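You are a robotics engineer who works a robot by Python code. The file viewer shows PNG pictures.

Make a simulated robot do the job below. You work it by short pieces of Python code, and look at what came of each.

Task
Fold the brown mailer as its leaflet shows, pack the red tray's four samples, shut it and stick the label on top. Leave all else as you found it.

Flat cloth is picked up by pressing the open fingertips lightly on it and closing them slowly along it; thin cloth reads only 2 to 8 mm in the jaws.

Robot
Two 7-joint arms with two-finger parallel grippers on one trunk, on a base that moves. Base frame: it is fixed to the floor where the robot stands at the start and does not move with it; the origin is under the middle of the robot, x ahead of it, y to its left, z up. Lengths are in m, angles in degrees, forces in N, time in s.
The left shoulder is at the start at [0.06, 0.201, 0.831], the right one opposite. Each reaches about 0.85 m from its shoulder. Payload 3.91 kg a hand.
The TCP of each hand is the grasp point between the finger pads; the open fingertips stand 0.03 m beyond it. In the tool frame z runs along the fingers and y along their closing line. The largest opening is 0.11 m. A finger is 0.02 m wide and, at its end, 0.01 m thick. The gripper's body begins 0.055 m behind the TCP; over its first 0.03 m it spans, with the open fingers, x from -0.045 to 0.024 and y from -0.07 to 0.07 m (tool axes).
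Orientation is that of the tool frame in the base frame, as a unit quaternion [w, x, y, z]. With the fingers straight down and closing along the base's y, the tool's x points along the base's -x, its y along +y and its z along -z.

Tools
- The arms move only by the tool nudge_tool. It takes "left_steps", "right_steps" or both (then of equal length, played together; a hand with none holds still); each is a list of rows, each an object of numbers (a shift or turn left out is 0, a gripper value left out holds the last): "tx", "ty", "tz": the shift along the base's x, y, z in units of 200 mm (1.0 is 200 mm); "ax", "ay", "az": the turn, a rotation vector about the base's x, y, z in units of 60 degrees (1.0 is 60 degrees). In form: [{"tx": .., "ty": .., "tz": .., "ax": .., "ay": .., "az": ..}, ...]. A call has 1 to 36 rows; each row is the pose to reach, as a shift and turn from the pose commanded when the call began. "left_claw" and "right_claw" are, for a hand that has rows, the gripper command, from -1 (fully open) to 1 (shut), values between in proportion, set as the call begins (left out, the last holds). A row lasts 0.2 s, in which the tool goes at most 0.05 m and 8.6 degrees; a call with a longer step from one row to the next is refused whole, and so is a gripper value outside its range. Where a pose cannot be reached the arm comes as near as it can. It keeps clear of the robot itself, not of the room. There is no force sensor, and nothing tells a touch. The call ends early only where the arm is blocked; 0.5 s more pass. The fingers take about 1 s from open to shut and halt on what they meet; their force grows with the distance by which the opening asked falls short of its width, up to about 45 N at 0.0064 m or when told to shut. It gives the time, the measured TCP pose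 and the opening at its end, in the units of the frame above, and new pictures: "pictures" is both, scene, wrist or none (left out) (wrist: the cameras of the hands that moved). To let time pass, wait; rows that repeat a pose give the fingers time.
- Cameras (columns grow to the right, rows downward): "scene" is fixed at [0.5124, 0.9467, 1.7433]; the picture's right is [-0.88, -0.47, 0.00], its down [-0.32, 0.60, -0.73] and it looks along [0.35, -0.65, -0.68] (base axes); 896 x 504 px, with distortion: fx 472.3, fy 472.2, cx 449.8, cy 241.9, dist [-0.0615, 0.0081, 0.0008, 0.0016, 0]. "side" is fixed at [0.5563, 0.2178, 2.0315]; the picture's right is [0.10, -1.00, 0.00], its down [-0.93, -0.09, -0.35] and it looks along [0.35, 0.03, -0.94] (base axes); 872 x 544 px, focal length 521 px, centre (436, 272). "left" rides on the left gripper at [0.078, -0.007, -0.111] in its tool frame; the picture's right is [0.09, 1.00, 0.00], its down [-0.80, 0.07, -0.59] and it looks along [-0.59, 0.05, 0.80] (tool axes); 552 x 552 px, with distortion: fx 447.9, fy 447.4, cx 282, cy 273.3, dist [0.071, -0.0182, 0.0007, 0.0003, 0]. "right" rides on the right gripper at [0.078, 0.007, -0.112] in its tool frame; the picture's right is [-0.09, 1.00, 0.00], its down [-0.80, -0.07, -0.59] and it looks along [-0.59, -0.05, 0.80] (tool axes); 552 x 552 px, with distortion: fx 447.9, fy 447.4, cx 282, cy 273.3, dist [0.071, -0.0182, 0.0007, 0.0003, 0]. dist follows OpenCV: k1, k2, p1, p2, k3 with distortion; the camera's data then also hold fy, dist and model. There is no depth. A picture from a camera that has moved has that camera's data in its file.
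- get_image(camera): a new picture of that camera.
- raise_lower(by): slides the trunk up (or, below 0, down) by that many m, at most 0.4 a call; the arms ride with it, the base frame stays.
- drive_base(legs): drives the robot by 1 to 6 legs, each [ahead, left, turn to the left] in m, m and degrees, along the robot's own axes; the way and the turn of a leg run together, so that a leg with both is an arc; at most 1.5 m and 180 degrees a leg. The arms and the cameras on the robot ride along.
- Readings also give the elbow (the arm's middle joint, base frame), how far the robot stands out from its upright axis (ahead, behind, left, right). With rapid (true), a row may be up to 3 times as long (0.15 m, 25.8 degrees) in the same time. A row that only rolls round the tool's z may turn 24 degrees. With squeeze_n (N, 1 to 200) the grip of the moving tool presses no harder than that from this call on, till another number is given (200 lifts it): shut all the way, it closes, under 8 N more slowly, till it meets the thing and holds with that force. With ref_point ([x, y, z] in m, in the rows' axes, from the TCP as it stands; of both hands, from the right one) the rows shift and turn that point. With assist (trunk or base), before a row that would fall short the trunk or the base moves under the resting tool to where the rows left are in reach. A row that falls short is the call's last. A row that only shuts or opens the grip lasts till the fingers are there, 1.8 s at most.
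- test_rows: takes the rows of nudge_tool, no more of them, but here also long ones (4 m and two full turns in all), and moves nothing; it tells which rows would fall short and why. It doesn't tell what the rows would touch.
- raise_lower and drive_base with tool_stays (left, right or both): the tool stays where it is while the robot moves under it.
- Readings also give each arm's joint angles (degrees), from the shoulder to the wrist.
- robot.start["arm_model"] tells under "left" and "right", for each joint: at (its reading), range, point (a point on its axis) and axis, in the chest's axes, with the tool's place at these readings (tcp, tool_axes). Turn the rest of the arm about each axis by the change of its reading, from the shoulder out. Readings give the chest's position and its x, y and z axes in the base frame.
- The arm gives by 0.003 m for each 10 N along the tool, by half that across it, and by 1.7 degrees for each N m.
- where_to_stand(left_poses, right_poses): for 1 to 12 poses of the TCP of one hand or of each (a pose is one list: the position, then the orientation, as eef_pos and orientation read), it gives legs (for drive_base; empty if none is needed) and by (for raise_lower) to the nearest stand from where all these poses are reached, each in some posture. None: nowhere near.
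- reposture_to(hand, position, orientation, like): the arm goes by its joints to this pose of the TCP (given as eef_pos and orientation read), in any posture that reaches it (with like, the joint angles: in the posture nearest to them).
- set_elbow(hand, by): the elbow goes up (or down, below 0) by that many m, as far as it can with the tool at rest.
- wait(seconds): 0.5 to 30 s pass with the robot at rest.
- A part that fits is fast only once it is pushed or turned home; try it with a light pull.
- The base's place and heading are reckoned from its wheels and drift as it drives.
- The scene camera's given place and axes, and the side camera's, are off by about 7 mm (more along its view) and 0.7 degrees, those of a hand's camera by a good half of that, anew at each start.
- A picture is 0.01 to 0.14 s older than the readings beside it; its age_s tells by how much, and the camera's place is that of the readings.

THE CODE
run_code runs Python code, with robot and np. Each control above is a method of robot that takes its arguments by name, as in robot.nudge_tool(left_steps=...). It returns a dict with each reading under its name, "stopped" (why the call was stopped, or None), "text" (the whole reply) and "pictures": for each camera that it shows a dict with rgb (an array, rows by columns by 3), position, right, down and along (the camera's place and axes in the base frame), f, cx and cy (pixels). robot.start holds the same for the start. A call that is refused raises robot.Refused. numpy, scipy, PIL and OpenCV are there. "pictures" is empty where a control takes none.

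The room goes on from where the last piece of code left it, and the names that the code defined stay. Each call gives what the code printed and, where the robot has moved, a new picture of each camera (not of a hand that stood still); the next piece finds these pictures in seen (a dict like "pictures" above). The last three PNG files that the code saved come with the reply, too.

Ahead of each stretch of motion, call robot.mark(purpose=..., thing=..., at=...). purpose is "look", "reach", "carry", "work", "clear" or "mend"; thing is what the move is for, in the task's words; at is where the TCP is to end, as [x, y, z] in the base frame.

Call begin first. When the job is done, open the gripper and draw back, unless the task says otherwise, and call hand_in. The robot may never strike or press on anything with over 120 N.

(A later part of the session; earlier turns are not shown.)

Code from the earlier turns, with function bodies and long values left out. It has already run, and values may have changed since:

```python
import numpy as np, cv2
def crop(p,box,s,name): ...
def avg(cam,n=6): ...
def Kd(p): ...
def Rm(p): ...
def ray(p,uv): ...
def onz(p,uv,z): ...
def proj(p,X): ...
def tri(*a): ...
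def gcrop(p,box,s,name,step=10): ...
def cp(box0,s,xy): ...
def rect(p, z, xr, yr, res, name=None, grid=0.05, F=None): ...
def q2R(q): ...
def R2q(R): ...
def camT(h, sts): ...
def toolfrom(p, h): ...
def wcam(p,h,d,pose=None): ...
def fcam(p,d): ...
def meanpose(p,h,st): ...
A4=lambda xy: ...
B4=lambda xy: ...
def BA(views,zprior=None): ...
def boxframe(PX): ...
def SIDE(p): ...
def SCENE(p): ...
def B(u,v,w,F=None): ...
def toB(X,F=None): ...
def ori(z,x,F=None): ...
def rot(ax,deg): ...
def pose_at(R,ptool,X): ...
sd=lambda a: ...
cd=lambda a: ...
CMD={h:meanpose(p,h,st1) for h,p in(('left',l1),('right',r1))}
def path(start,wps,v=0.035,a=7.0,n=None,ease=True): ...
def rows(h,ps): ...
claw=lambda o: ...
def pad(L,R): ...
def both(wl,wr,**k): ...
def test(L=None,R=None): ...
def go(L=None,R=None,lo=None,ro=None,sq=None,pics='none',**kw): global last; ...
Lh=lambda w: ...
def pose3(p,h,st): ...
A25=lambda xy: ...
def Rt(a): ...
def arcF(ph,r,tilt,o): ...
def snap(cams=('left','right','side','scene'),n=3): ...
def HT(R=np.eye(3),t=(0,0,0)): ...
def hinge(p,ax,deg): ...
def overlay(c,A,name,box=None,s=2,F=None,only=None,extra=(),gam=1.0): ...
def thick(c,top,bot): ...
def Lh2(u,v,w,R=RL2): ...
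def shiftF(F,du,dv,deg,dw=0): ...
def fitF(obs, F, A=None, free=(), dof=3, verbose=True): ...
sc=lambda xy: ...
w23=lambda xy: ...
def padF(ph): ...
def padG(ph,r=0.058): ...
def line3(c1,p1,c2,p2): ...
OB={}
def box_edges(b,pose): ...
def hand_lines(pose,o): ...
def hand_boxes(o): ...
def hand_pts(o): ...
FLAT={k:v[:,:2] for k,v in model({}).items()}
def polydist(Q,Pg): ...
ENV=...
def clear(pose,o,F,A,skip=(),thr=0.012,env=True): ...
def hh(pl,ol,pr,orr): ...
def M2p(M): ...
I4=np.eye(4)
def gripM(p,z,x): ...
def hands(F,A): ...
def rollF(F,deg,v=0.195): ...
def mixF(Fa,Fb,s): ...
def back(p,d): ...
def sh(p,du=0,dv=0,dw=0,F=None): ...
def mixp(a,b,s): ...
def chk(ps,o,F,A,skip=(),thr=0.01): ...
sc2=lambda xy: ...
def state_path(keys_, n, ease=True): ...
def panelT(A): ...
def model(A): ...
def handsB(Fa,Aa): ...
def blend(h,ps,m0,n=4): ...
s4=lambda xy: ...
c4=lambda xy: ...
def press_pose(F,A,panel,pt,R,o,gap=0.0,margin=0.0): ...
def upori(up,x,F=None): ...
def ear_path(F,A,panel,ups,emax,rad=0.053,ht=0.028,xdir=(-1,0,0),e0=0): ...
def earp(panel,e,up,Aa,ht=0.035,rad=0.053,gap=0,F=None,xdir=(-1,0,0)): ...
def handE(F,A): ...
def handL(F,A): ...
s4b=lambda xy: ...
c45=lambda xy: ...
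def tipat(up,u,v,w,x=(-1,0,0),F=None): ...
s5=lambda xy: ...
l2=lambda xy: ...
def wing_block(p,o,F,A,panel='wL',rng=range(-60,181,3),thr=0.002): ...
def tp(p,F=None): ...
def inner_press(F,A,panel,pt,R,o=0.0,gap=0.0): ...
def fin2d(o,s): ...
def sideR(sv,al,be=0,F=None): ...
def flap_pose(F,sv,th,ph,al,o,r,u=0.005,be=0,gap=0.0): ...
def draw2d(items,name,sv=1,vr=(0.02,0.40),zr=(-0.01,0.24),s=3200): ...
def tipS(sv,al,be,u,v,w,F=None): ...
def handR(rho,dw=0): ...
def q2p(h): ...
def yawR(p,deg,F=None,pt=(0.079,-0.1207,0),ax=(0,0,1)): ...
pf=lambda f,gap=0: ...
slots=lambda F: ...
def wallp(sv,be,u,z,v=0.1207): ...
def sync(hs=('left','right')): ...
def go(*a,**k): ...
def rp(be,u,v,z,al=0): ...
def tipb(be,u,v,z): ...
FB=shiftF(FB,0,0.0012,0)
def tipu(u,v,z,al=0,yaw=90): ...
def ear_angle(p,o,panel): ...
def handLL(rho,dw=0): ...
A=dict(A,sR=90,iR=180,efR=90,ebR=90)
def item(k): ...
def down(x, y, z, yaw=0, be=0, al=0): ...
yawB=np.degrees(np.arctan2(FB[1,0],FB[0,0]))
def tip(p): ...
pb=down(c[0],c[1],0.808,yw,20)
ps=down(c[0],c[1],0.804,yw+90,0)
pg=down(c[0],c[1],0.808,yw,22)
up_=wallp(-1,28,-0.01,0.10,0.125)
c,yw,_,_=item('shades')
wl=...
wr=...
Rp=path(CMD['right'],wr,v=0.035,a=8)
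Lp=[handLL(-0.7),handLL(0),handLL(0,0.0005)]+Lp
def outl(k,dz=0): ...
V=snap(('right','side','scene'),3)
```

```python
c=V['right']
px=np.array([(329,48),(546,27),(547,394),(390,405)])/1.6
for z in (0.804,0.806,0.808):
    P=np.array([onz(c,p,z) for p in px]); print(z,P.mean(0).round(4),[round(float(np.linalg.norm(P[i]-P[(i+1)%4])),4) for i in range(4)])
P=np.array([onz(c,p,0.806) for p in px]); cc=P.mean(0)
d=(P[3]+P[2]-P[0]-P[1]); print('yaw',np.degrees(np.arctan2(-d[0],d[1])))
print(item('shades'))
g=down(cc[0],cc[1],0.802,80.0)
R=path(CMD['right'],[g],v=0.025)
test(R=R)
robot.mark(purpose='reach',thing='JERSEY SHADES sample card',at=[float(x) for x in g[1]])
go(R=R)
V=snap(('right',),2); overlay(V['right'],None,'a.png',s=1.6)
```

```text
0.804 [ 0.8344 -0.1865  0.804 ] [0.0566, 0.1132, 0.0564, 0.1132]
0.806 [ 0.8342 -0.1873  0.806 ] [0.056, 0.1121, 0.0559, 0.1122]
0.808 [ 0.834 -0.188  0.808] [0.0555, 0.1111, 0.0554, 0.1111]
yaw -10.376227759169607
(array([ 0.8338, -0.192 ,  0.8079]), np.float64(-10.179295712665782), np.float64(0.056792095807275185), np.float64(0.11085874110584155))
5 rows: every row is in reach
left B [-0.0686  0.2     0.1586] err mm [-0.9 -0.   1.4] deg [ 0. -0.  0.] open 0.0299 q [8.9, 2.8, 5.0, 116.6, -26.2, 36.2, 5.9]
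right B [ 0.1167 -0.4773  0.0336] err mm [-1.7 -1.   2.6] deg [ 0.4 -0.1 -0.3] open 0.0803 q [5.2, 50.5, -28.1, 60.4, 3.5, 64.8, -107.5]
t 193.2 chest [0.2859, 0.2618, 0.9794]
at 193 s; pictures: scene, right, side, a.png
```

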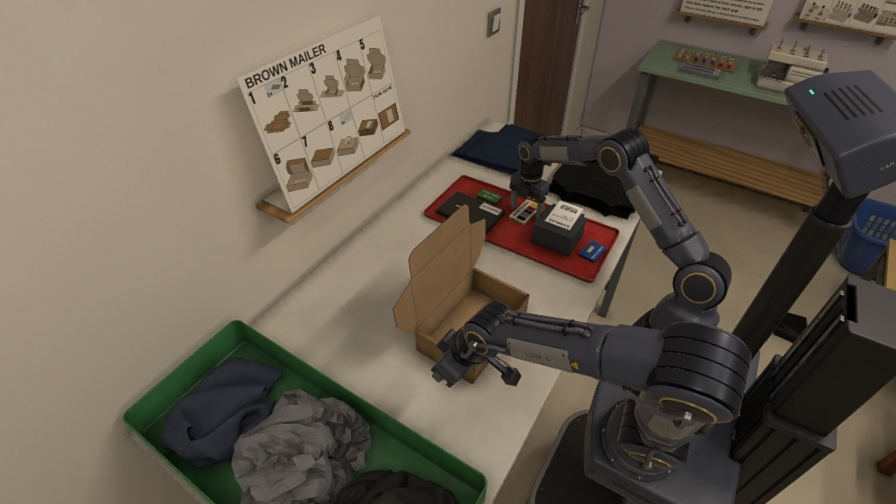

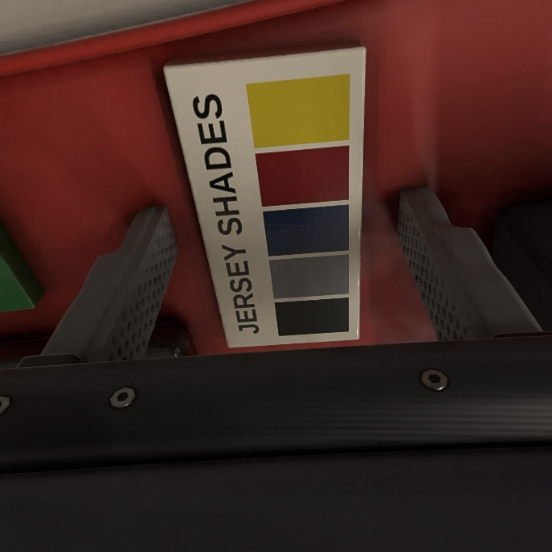

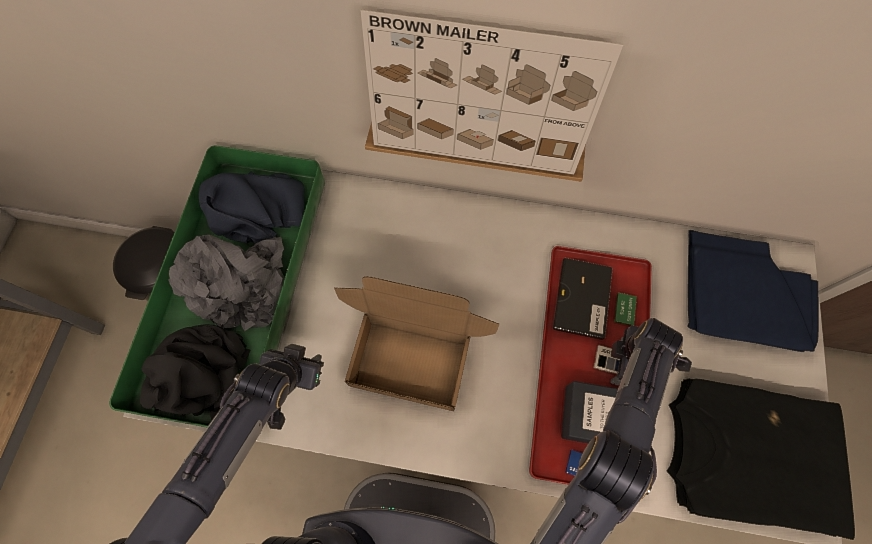

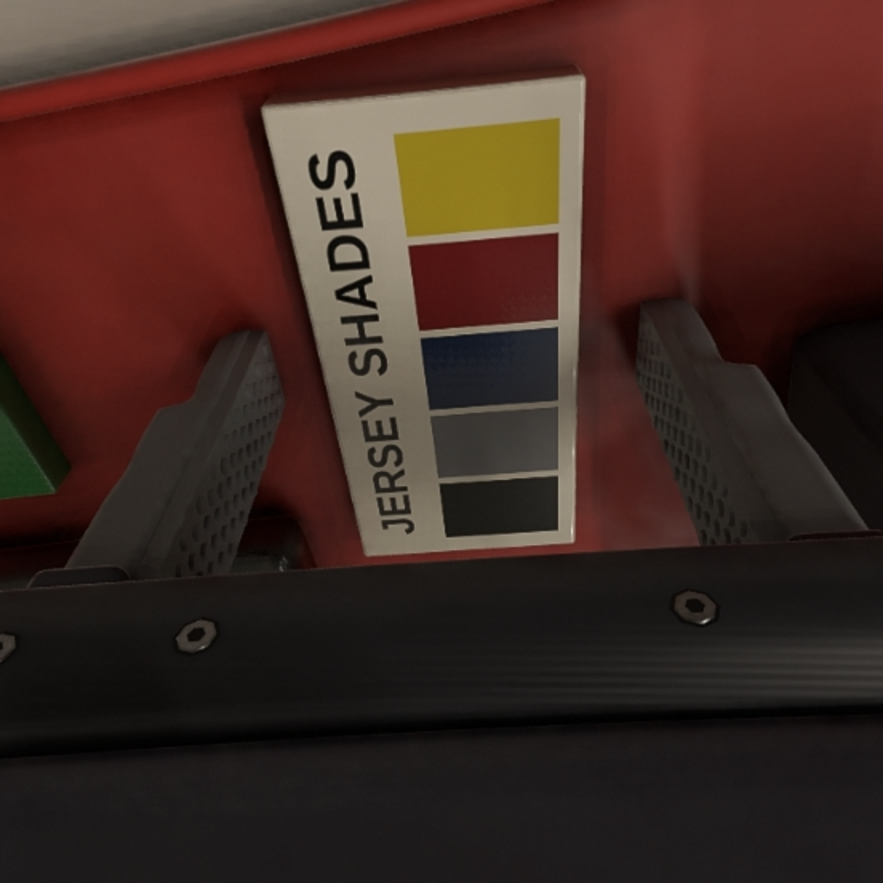

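```python
c2=V['right']
px2=np.array([(264,111),(584,75),(575,542),(364,556)])/1.6
for a,b in zip(px,px2): print(tri((c,a),(c2,b)))
for z in (0.804,0.806,0.808,0.81):
    P=np.array([onz(c2,p,z) for p in px2]); print(z,P.mean(0).round(4),[round(float(np.linalg.norm(P[i]-P[(i+1)%4])),4) for i in range(4)])
gcrop(c2,(140,20,400,130),5,'a.png')
gcrop(c2,(0,190,120,350),5,'b.png')
print(tip(q2p('right')), last['right_eef_pos'])
```

```text
(array([ 0.8498, -0.2479,  0.8146]), [0.0006, 0.0006])
(array([ 0.7971, -0.2383,  0.8129]), [0.0001, 0.0001])
(array([ 0.8164, -0.1315,  0.8126]), [0.0003, 0.0003])
(array([ 0.8694, -0.1423,  0.8142]), [0.0, 0.0])
0.804 [ 0.8348 -0.1843  0.804 ] [0.0572, 0.1156, 0.0584, 0.1152]
0.806 [ 0.8345 -0.1855  0.806 ] [0.0564, 0.1139, 0.0575, 0.1135]
0.808 [ 0.8341 -0.1867  0.808 ] [0.0556, 0.1123, 0.0567, 0.1119]
0.81 [ 0.8338 -0.1878  0.81  ] [0.0548, 0.1106, 0.0559, 0.1102]
[ 0.8325 -0.1878  0.8046] [0.8324, -0.188, 0.8346]
at 193 s; pictures: a.png, b.png
```

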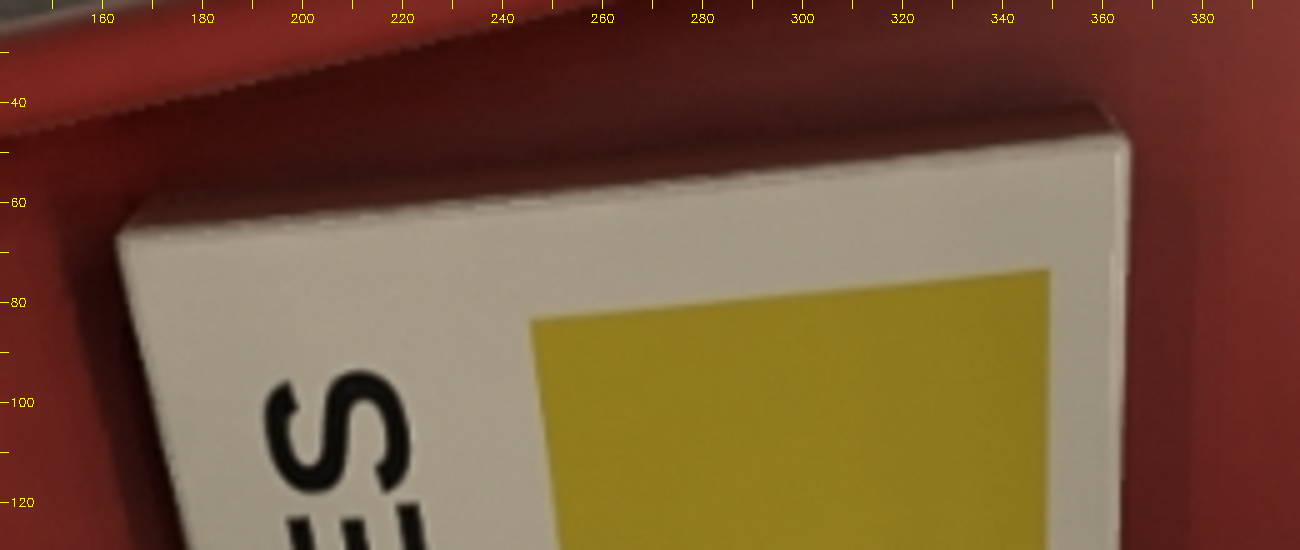

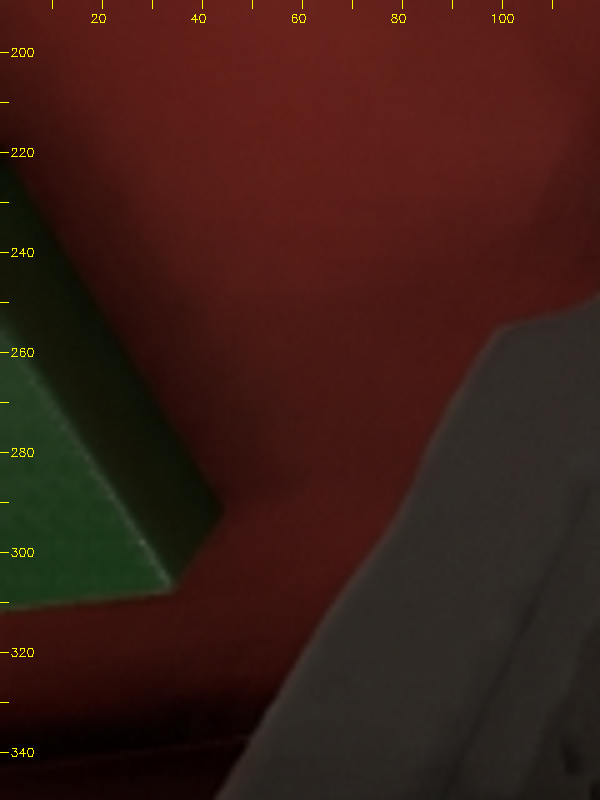

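```python
def thick(c,top,bot,z):
    X=onz(c,top,z); zs=np.linspace(z-0.03,z,301); e=[np.linalg.norm(proj(c,np.array([[X[0],X[1],q]]))[0]-bot) for q in zs]; i=np.argmin(e); return X.round(4),round(z-zs[i],4),round(e[i],1)
print(thick(c2,(163.5,67),(171,59),0.8135),thick(c2,(365,47),(358,40),0.8135),thick(c2,(34,308),(44.5,292),0.813))
robot.mark(purpose='reach',thing='JERSEY SHADES sample card',at=[float(x) for x in CMD['right'][1]])
go(R=[CMD['right']],ro=0.0,sq=15)
def Bw(u,v,z): return FB[:3,:3]@np.array([u,v,z])+FB[:3,3]
p0=CMD['right']
pl=Bw(-0.02,-0.035,0)
wp=[sh(p0,0,0,0.04),down(0.828,-0.16,0.905,80.5),down(0.80,-0.03,0.935,81),down(pl[0]-0.003,pl[1]-0.07,0.93,yawB+90),down(pl[0],pl[1]-0.008,0.90,yawB+90),down(pl[0],pl[1],0.85,yawB+90),down(pl[0],pl[1],0.8035,yawB+90)]
R=path(p0,wp,v=0.042)
test(R=R); chk(R,0.057,FB,A,thr=0.012); print('open',clear(R[-1],0.068,FB,A))
```

```text
(array([ 0.85  , -0.2478,  0.8135]), np.float64(0.0099), np.float64(0.4)) (array([ 0.7973, -0.2384,  0.8135]), np.float64(0.0109), np.float64(1.7)) (array([ 0.9333, -0.1815,  0.813 ]), np.float64(0.0095), np.float64(0.4))
left B [-0.0686  0.2     0.1587] err mm [-0.9 -0.   1.5] deg [ 0. -0.  0.] open 0.0299 q [8.9, 2.9, 5.0, 116.6, -26.2, 36.2, 5.9]
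right B [ 0.1193 -0.4763  0.0349] err mm [0.9 0.1 3.9] deg [0.2 0.2 0. ] open 0.0542 q [5.2, 50.6, -28.1, 59.9, 3.2, 65.2, -107.6]
t 195.9 chest [0.2859, 0.2618, 0.9794]
18 rows: every row is in reach
  row 0 {'tipp/tray': 6, 'tipm/tray': 6}
  row 17 {'tipp/base': 2, 'tipp/table': 4, 'tipm/base': 2, 'tipm/table': 4}
open {'tipp/base': 2, 'tipp/table': 4, 'finp/f': 9, 'tipm/base': 2, 'tipm/table': 4}
at 196 s; pictures: scene, right, side
```

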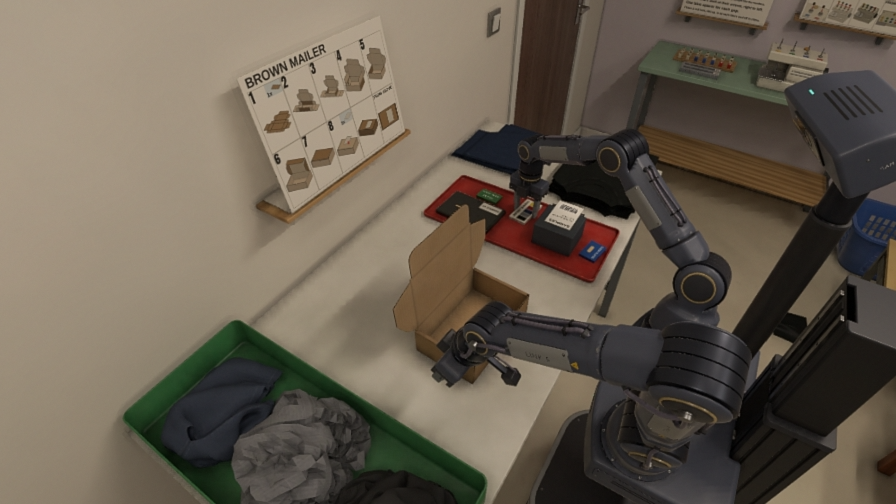

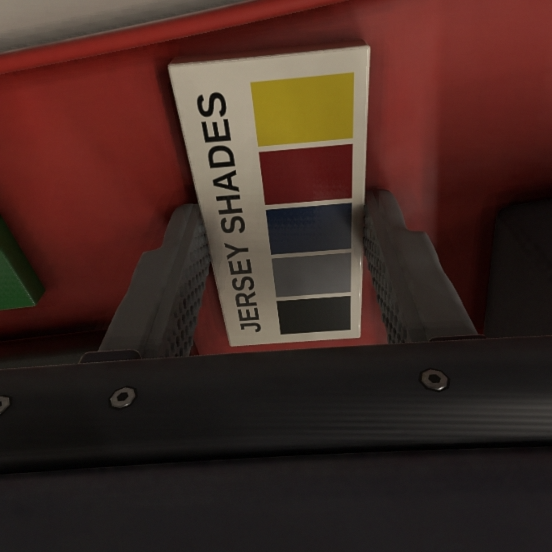

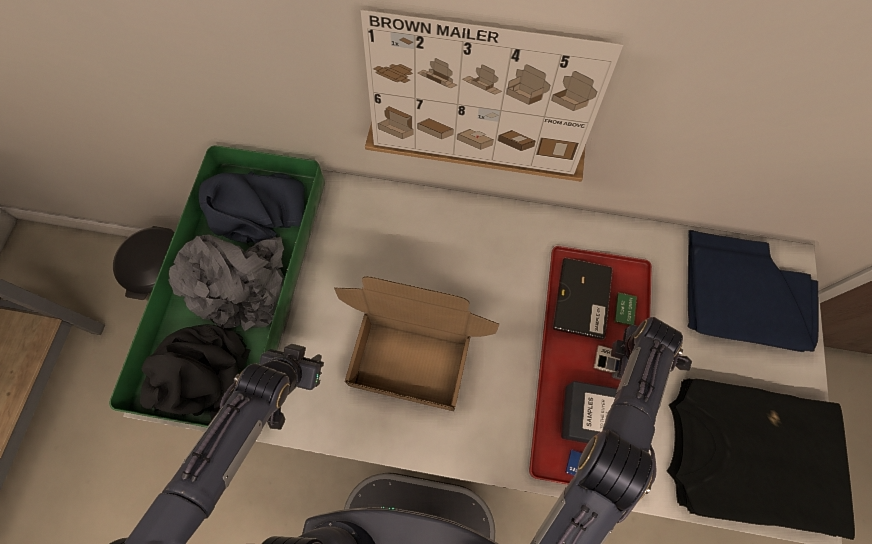

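```python
wp[-1]=down(pl[0],pl[1],0.802,yawB+90)
R=path(p0,wp,v=0.042)
robot.mark(purpose='carry',thing='JERSEY SHADES sample card',at=[float(x) for x in wp[-1][1]])
go(R=R)
V=snap(('right',),2); overlay(V['right'],A,'a.png',s=1.6)
```

```text
left B [-0.0683  0.2016  0.1588] err mm [-0.6  1.6  1.6] deg [-0.  -0.  -0.1] open 0.0299 q [8.9, 3.0, 5.0, 116.6, -26.3, 36.0, 6.0]
right B [-0.021  -0.0362  0.0339] err mm [-1.  -1.2  2.9] deg [ 0.4  0.1 -0.1] open 0.0542 q [-45.4, 54.7, -22.4, 85.6, 1.6, 52.2, -57.1]
t 200.5 chest [0.2852, 0.2626, 0.9804]
at 201 s; pictures: scene, right, side, a.png
```

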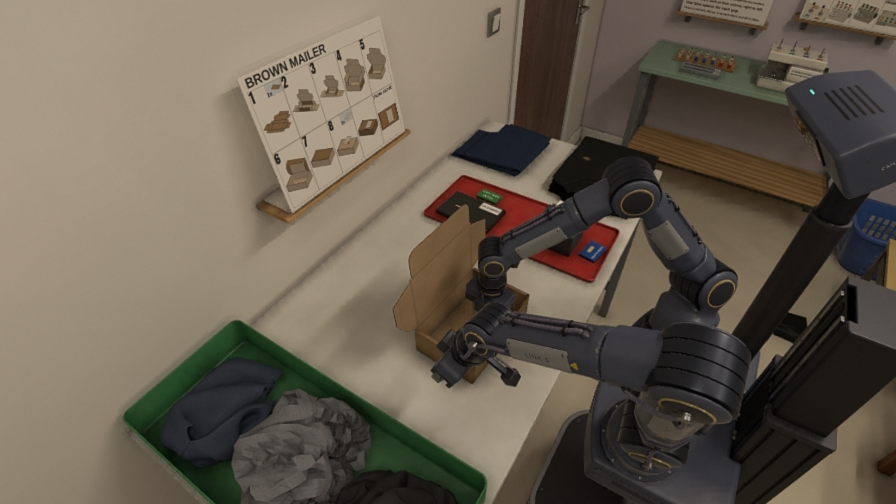

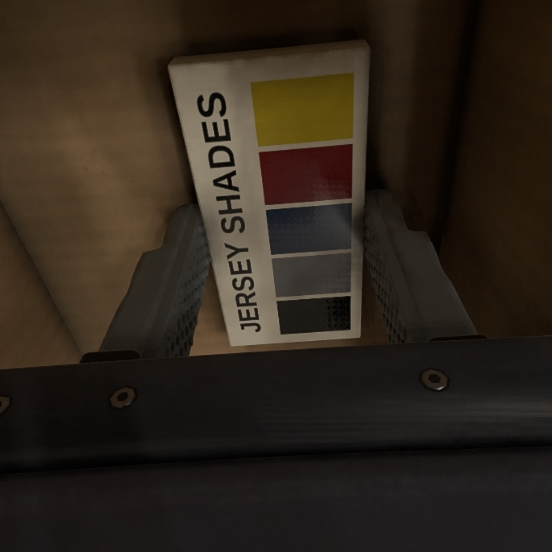

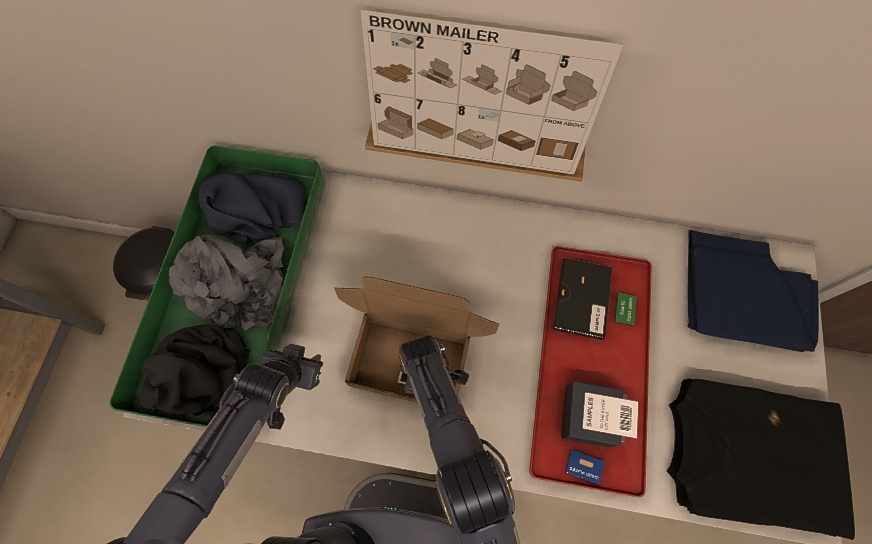

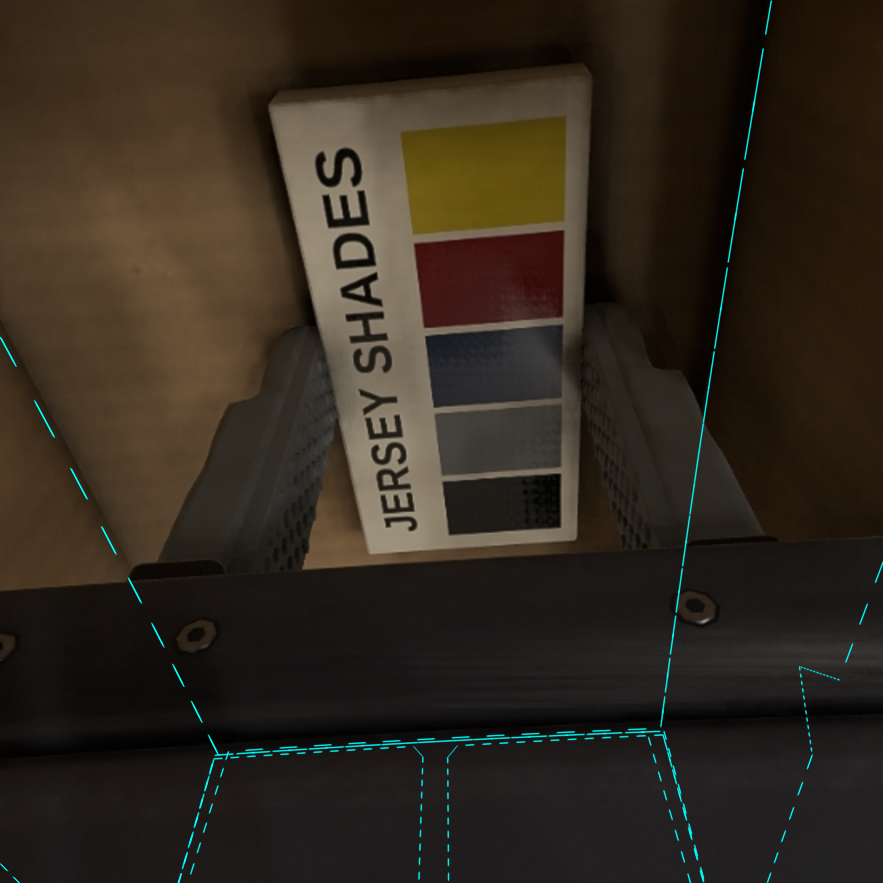

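```python
V=snap(('side','scene'),3)
for k in ('blue','green'):
    P=OB[k]; uv=proj(V['side'],P); Q=np.array([onz(V['side'],p,0.813) for p in uv]); uv=proj(V['scene'],P); Q2=np.array([onz(V['scene'],p,0.813) for p in uv]); print(k,P.mean(0),Q.mean(0),Q2.mean(0))
cb,yb,_,_=item('blue')
p0=CMD['right']
hov=down(cb[0]-0.008,cb[1]+0.002,0.86,yb,12)
wp=[sh(p0,0,0,0.06),down(pl[0]-0.003,pl[1]-0.005,0.905,yawB+88),down(pl[0]-0.04,pl[1]-0.10,0.935,60,3),down(0.62,0.0,0.925,15,9),down(cb[0]-0.015,cb[1]+0.02,0.895,yb+2,12),hov]
R=path(p0,wp,v=0.042,a=7.8)
test(R=R); chk(R[:4],0.068,FB,A,thr=0.012); print('--'); chk(R[4:],0.1,FB,A,thr=0.015)
gb=down(cb[0],cb[1],0.803,yb,12); print(clear(gb,0.1,FB,A,thr=0.02))
plb=Bw(0.04,-0.035,0); gp=down(plb[0],plb[1],0.803,yawB,12); print(clear(gp,0.088,FB,A,thr=0.02))
print(hand_boxes(0.088))
```

```text
blue [ 0.595  -0.1112  0.8103] [ 0.5949 -0.1105  0.813 ] [ 0.5947 -0.1082  0.813 ]
green [ 0.9686 -0.2108  0.8085] [ 0.967  -0.2092  0.813 ] [ 0.9662 -0.2051  0.813 ]
18 rows: every row is in reach
  row 0 {'finp/f': 9}
  row 1 {'finp/f': 10}
--
{'tipp/table': 2, 'tipp/tray': -9, 'tipp/blue': 5, 'finp/tray': 17, 'finp/blue': 16, 'tipm/table': 2, 'tipm/tray': -9, 'tipm/blue': 0, 'finm/tray': 17, 'finm/blue': 13}
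{'motor/l': 14, 'tipp/base': 0, 'tipp/table': 2, 'tipm/base': 0, 'tipm/table': 2}
{'body': ((-0.024, 0.024), (-0.058, 0.058), (-0.105, -0.056)), 'motor': ((-0.048, -0.02), (-0.017, 0.017), (-0.105, -0.062)), 'cam': ((0.068, 0.1), (-0.021, 0.021), (-0.135, -0.102)), 'camarm': ((0.03, 0.08), (-0.012, 0.012), (-0.14, -0.115)), 'cyl': ((-0.035, 0.035), (-0.035, 0.035), (-0.175, -0.105)), 'wrist': ((-0.04, 0.04), (-0.04, 0.04), (-0.24, -0.172)), 'tipp': ((-0.01, 0.01), (0.044, 0.054), (0.003, 0.03)), 'finp': ((-0.01, 0.01), (0.044, 0.06), (-0.056, 0.003)), 'tipm': ((-0.01, 0.01), (-0.054, -0.044), (0.003, 0.03)), 'finm': ((-0.01, 0.01), (-0.06, -0.044), (-0.056, 0.003))}
at 201 s; pictures: scene, side
```

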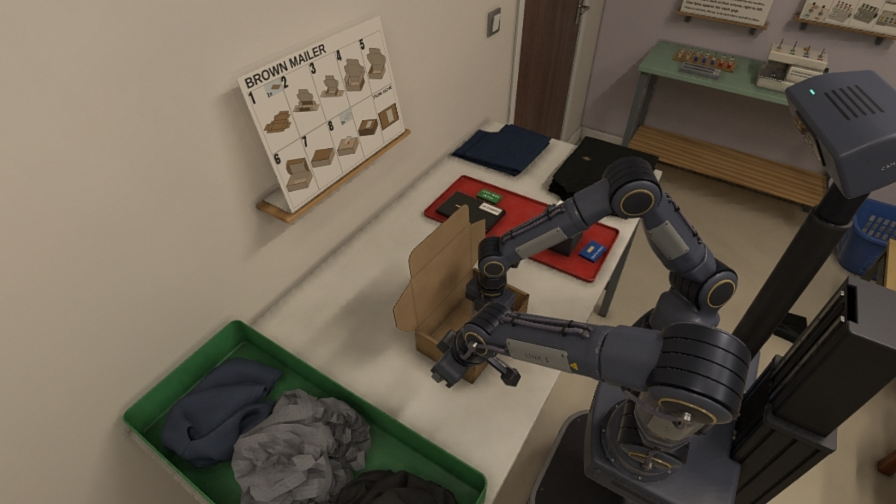

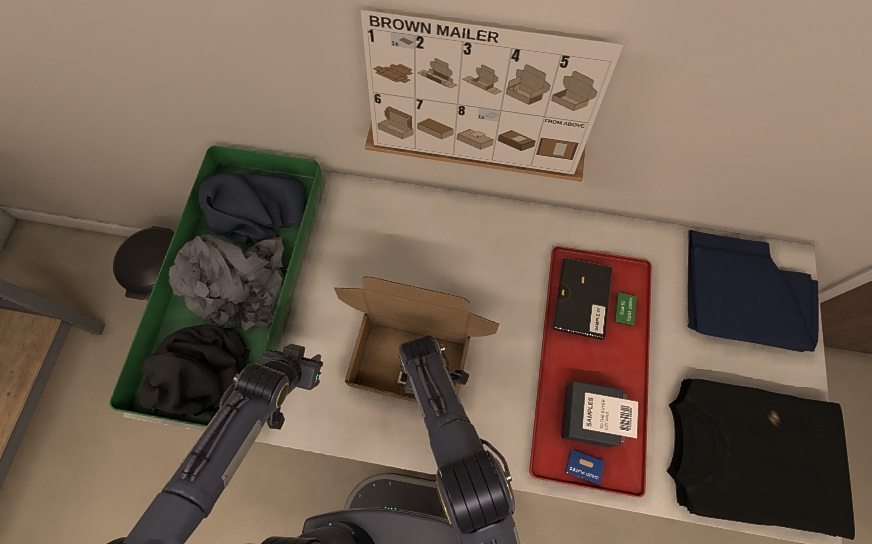

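```python
robot.mark(purpose='clear',thing='JERSEY SHADES sample card',at=[float(x) for x in wp[1][1]])
go(R=[CMD['right']],ro=0.068)
robot.mark(purpose='reach',thing='blue sample pack',at=[float(x) for x in gb[1]])
go(R=R)
V=snap(('right','side'),2); overlay(V['right'],None,'a.png',s=1.6,extra=[outl(k) for k in OB]); overlay(V['side'],A,'b.png',(270,260,560,440),5)
```

```text
left B [-0.0683  0.2016  0.1588] err mm [-0.6  1.6  1.6] deg [-0.  -0.  -0.1] open 0.0299 q [8.9, 3.0, 5.0, 116.6, -26.3, 36.0, 6.0]
right B [-0.0211 -0.0359  0.0343] err mm [-1.1 -0.9  3.3] deg [ 0.3  0.2 -0.1] open 0.0681 q [-45.4, 54.7, -22.4, 85.5, 1.6, 52.4, -57.1]
t 201.3 chest [0.2852, 0.2626, 0.9804]
left B [-0.0678  0.2003  0.1588] err mm [-0.1  0.3  1.6] deg [ 0. -0.  0.] open 0.0299 q [8.9, 3.2, 5.0, 116.5, -26.4, 36.0, 6.0]
right B [-0.1419 -0.4322  0.0906] err mm [ 1.3 -1.   2.3] deg [ 0.  -0.3 -0.1] open 0.0681 q [-49.0, -6.3, -68.5, 128.6, -35.5, 39.1, 11.9]
t 206.2 chest [0.2855, 0.2621, 0.9805]
at 206 s; pictures: scene, right, side, a.png, b.png
```

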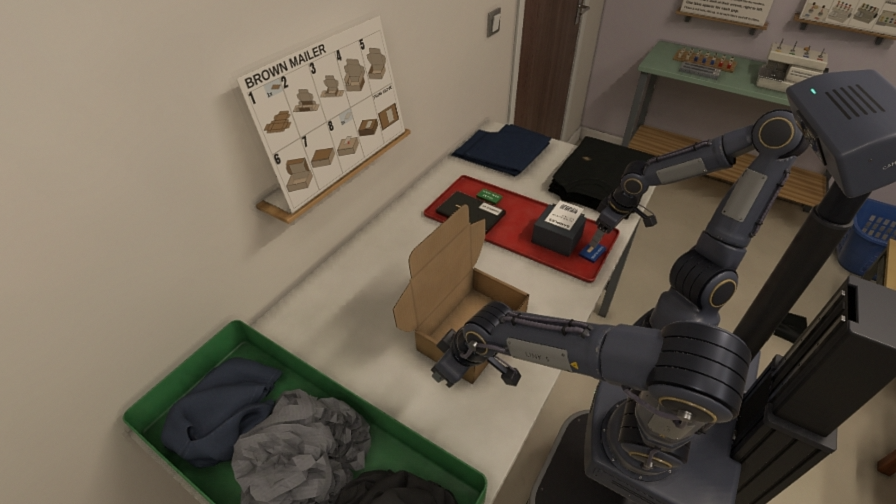

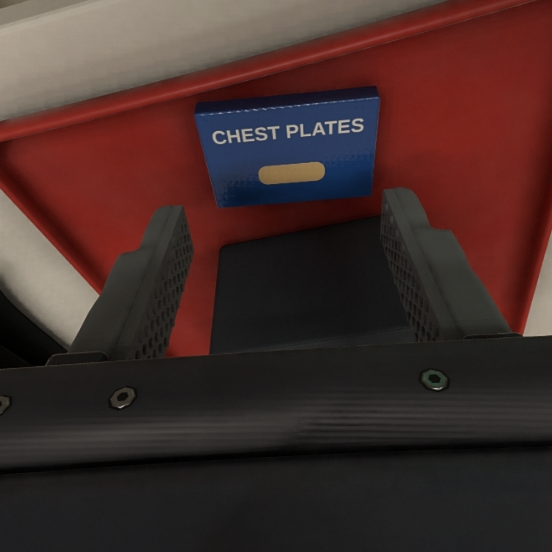

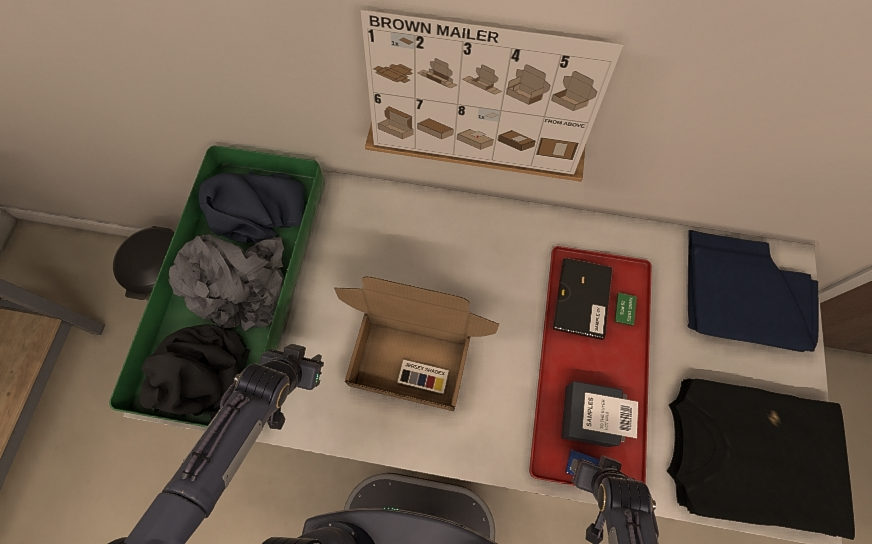

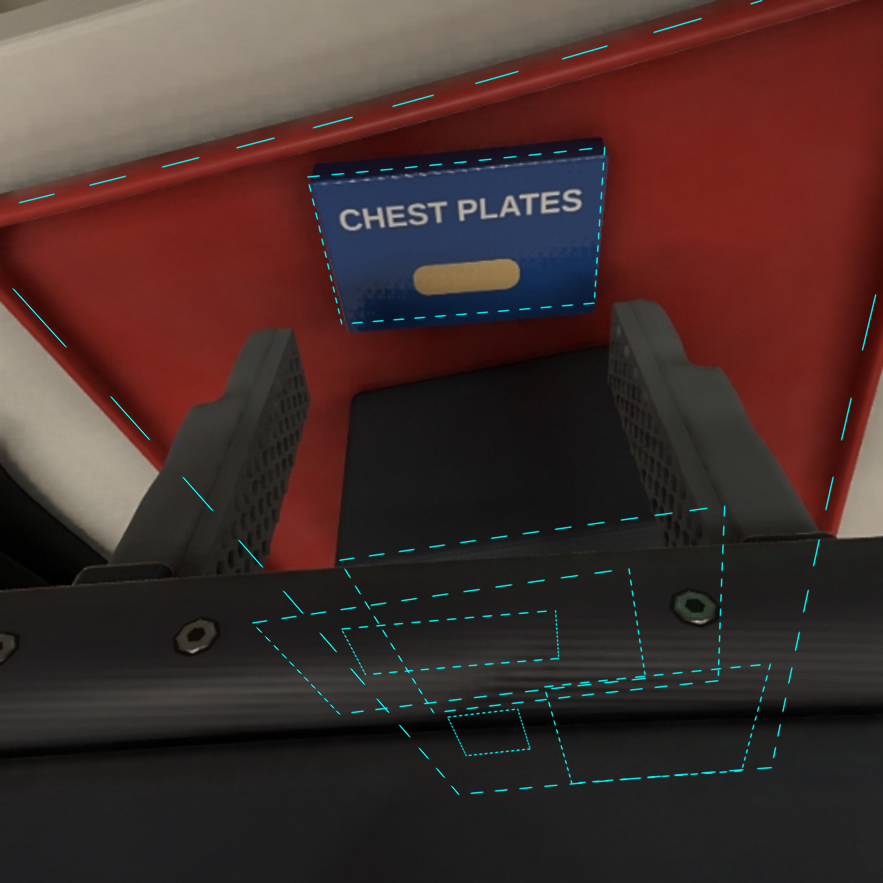

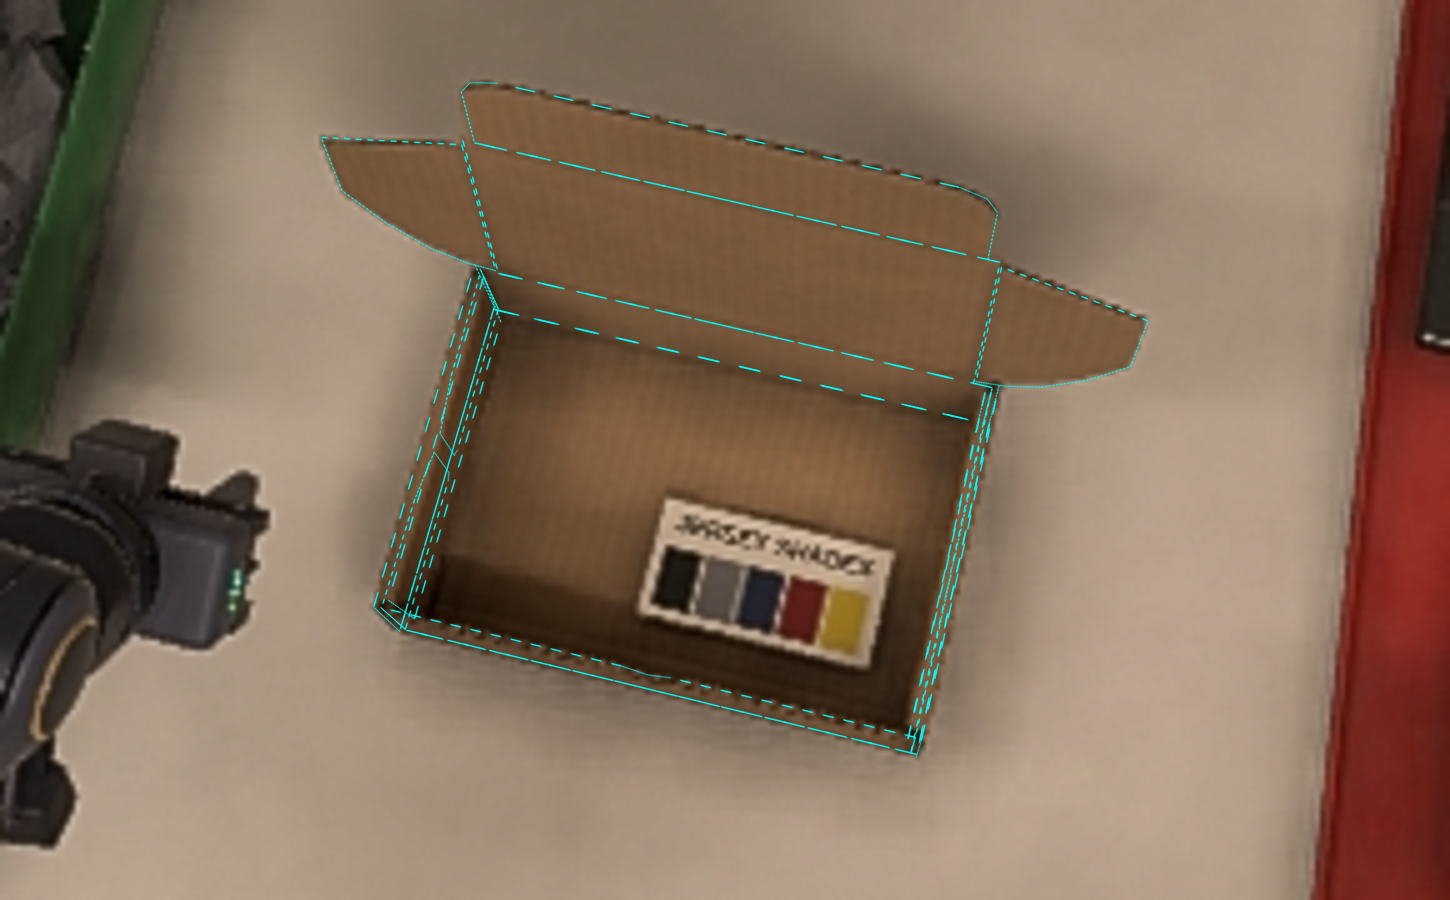

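```python
c=V['right']; px=np.array([(311,183),(606,155),(595,313),(348,331)])/1.6
for z in (0.810,0.812,0.814):
    P=np.array([onz(c,p,z) for p in px]); print(z,P.mean(0).round(4),[round(float(np.linalg.norm(P[i]-P[(i+1)%4])),4) for i in range(4)])
print(thick(c,px[0],np.array((316,164))/1.6,0.813),thick(c,px[1],np.array((602,138))/1.6,0.813))
P=np.array([onz(c,p,0.813) for p in px]); cb=P.mean(0); d=P[1]+P[2]-P[0]-P[3]; yb=np.degrees(np.arctan2(-d[0],d[1])); print(cb,yb)
print('card in box',[toB(onz(V['side'],cp((270,260),5,p),0.811)) for p in [(667,497),(895,551),(868,668),(639,612)]])
if abs(yb)>90: yb=(yb+360)%360-180
gb=down(cb[0],cb[1],0.8045,yb,12)
R=path(CMD['right'],[gb],n=7)
test(R=R)
robot.mark(purpose='reach',thing='blue CHEST PLATES pack',at=[float(x) for x in gb[1]])
assert abs(yb+13.4)<5 and np.linalg.norm(cb[:2]-(0.595,-0.111))<0.008
go(R=R,ro=0.098)
go(R=[CMD['right']],ro=0.0,sq=15)
```

```text
0.81 [ 0.5984 -0.111   0.81  ] [0.0748, 0.05, 0.0758, 0.0491]
0.812 [ 0.5971 -0.1106  0.812 ] [0.074, 0.0494, 0.0749, 0.0485]
0.814 [ 0.5958 -0.1103  0.814 ] [0.0731, 0.0488, 0.074, 0.0479]
(array([ 0.5643, -0.1407,  0.813 ]), np.float64(0.0095), np.float64(0.7)) (array([ 0.5812, -0.0691,  0.813 ]), np.float64(0.0084), np.float64(0.8))
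[ 0.5964 -0.1105  0.813 ] -13.67562770066784
card in box [array([0.0076, 0.0168, 0.01  ]), array([ 0.0076, -0.0934,  0.01  ]), array([-0.0477, -0.0933,  0.01  ]), array([-0.0473,  0.0159,  0.01  ])]
7 rows: every row is in reach
left B [-0.0675  0.2004  0.1587] err mm [0.1 0.4 1.5] deg [ 0. -0.  0.] open 0.0299 q [8.9, 3.2, 5.0, 116.6, -26.4, 36.0, 6.0]
right B [-0.1336 -0.4296  0.0355] err mm [0.1 1.5 2.7] deg [-0.  -0.  -0.3] open 0.0984 q [-27.4, 14.4, -59.0, 130.6, -2.2, 20.3, -18.8]
t 208.0 chest [0.2857, 0.2622, 0.9805]
left B [-0.0677  0.2004  0.1587] err mm [-0.1  0.4  1.5] deg [ 0. -0.  0.] open 0.0299 q [8.9, 3.2, 5.0, 116.6, -26.4, 35.9, 6.0]
right B [-0.1332 -0.4299  0.0357] err mm [0.5 1.2 2.9] deg [ 0.3 -0.1 -0.3] open 0.0744 q [-26.6, 14.2, -58.4, 130.4, -1.8, 20.5, -19.3]
t 210.5 chest [0.2855, 0.2623, 0.9806]
at 211 s; pictures: scene, right, side
```

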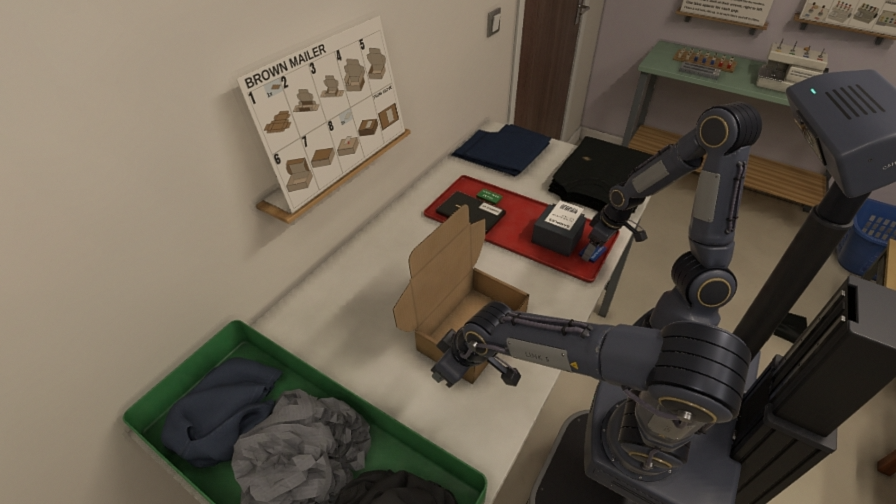

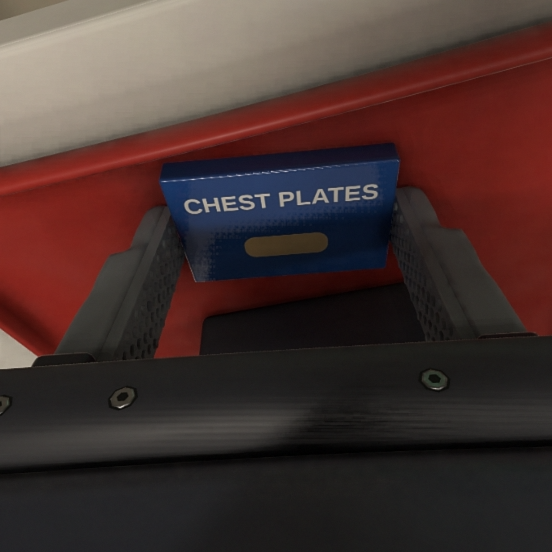

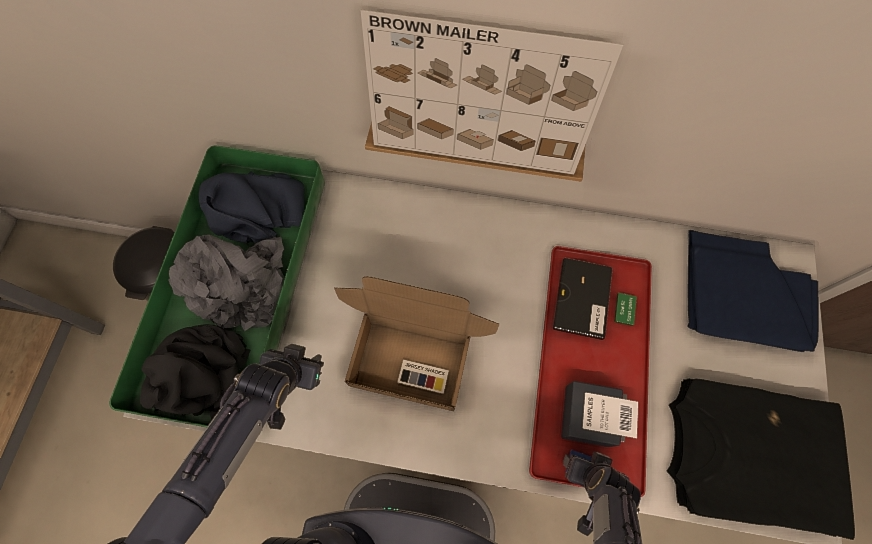

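```python
def dB(u,v,z,dy=0,be=0,al=0):
    q=Bw(u,v,0); return down(q[0],q[1],0.801+z,yawB+dy,be,al)
p0=CMD['right']
gp=dB(0.04,-0.037,0.003,0,12)
wp=[down(cb[0]-0.004,cb[1]+0.002,0.845,yb,12),down(0.60,-0.05,0.90,yb+1,12),down(0.68,0.11,0.925,-9,12),dB(0.012,-0.06,0.115,0,12),dB(0.032,-0.038,0.07,0,12),dB(0.04,-0.037,0.03,0,12),gp]
R=path(p0,wp,v=0.042)
test(R=R); chk(R,0.075,FB,A,thr=0.014)
robot.mark(purpose='carry',thing='blue CHEST PLATES pack',at=[float(x) for x in gp[1]])
go(R=R)
V=snap(('right',),2); overlay(V['right'],A,'a.png',s=1.6)
```

```text
17 rows: every row is in reach
  row 0 {'tipp/tray': 7, 'tipp/blue': 3, 'tipm/tray': 7, 'tipm/blue': 3}
  row 16 {'motor/l': 14, 'tipp/base': 1, 'tipp/table': 3, 'tipm/base': 1, 'tipm/table': 3}
left B [-0.0675  0.2006  0.1577] err mm [0.2 0.6 0.5] deg [-0.  -0.  -0.1] open 0.0299 q [8.9, 3.0, 5.0, 116.6, -26.3, 36.1, 6.0]
right B [ 0.0325 -0.0351  0.0349] err mm [-1.3  1.9  2.6] deg [ 0.  -0.2 -0.3] open 0.0744 q [-47.6, 57.3, -27.7, 83.5, -1.3, 42.6, 34.4]
t 214.5 chest [0.2848, 0.2626, 0.9805]
at 214 s; pictures: scene, right, side, a.png
```

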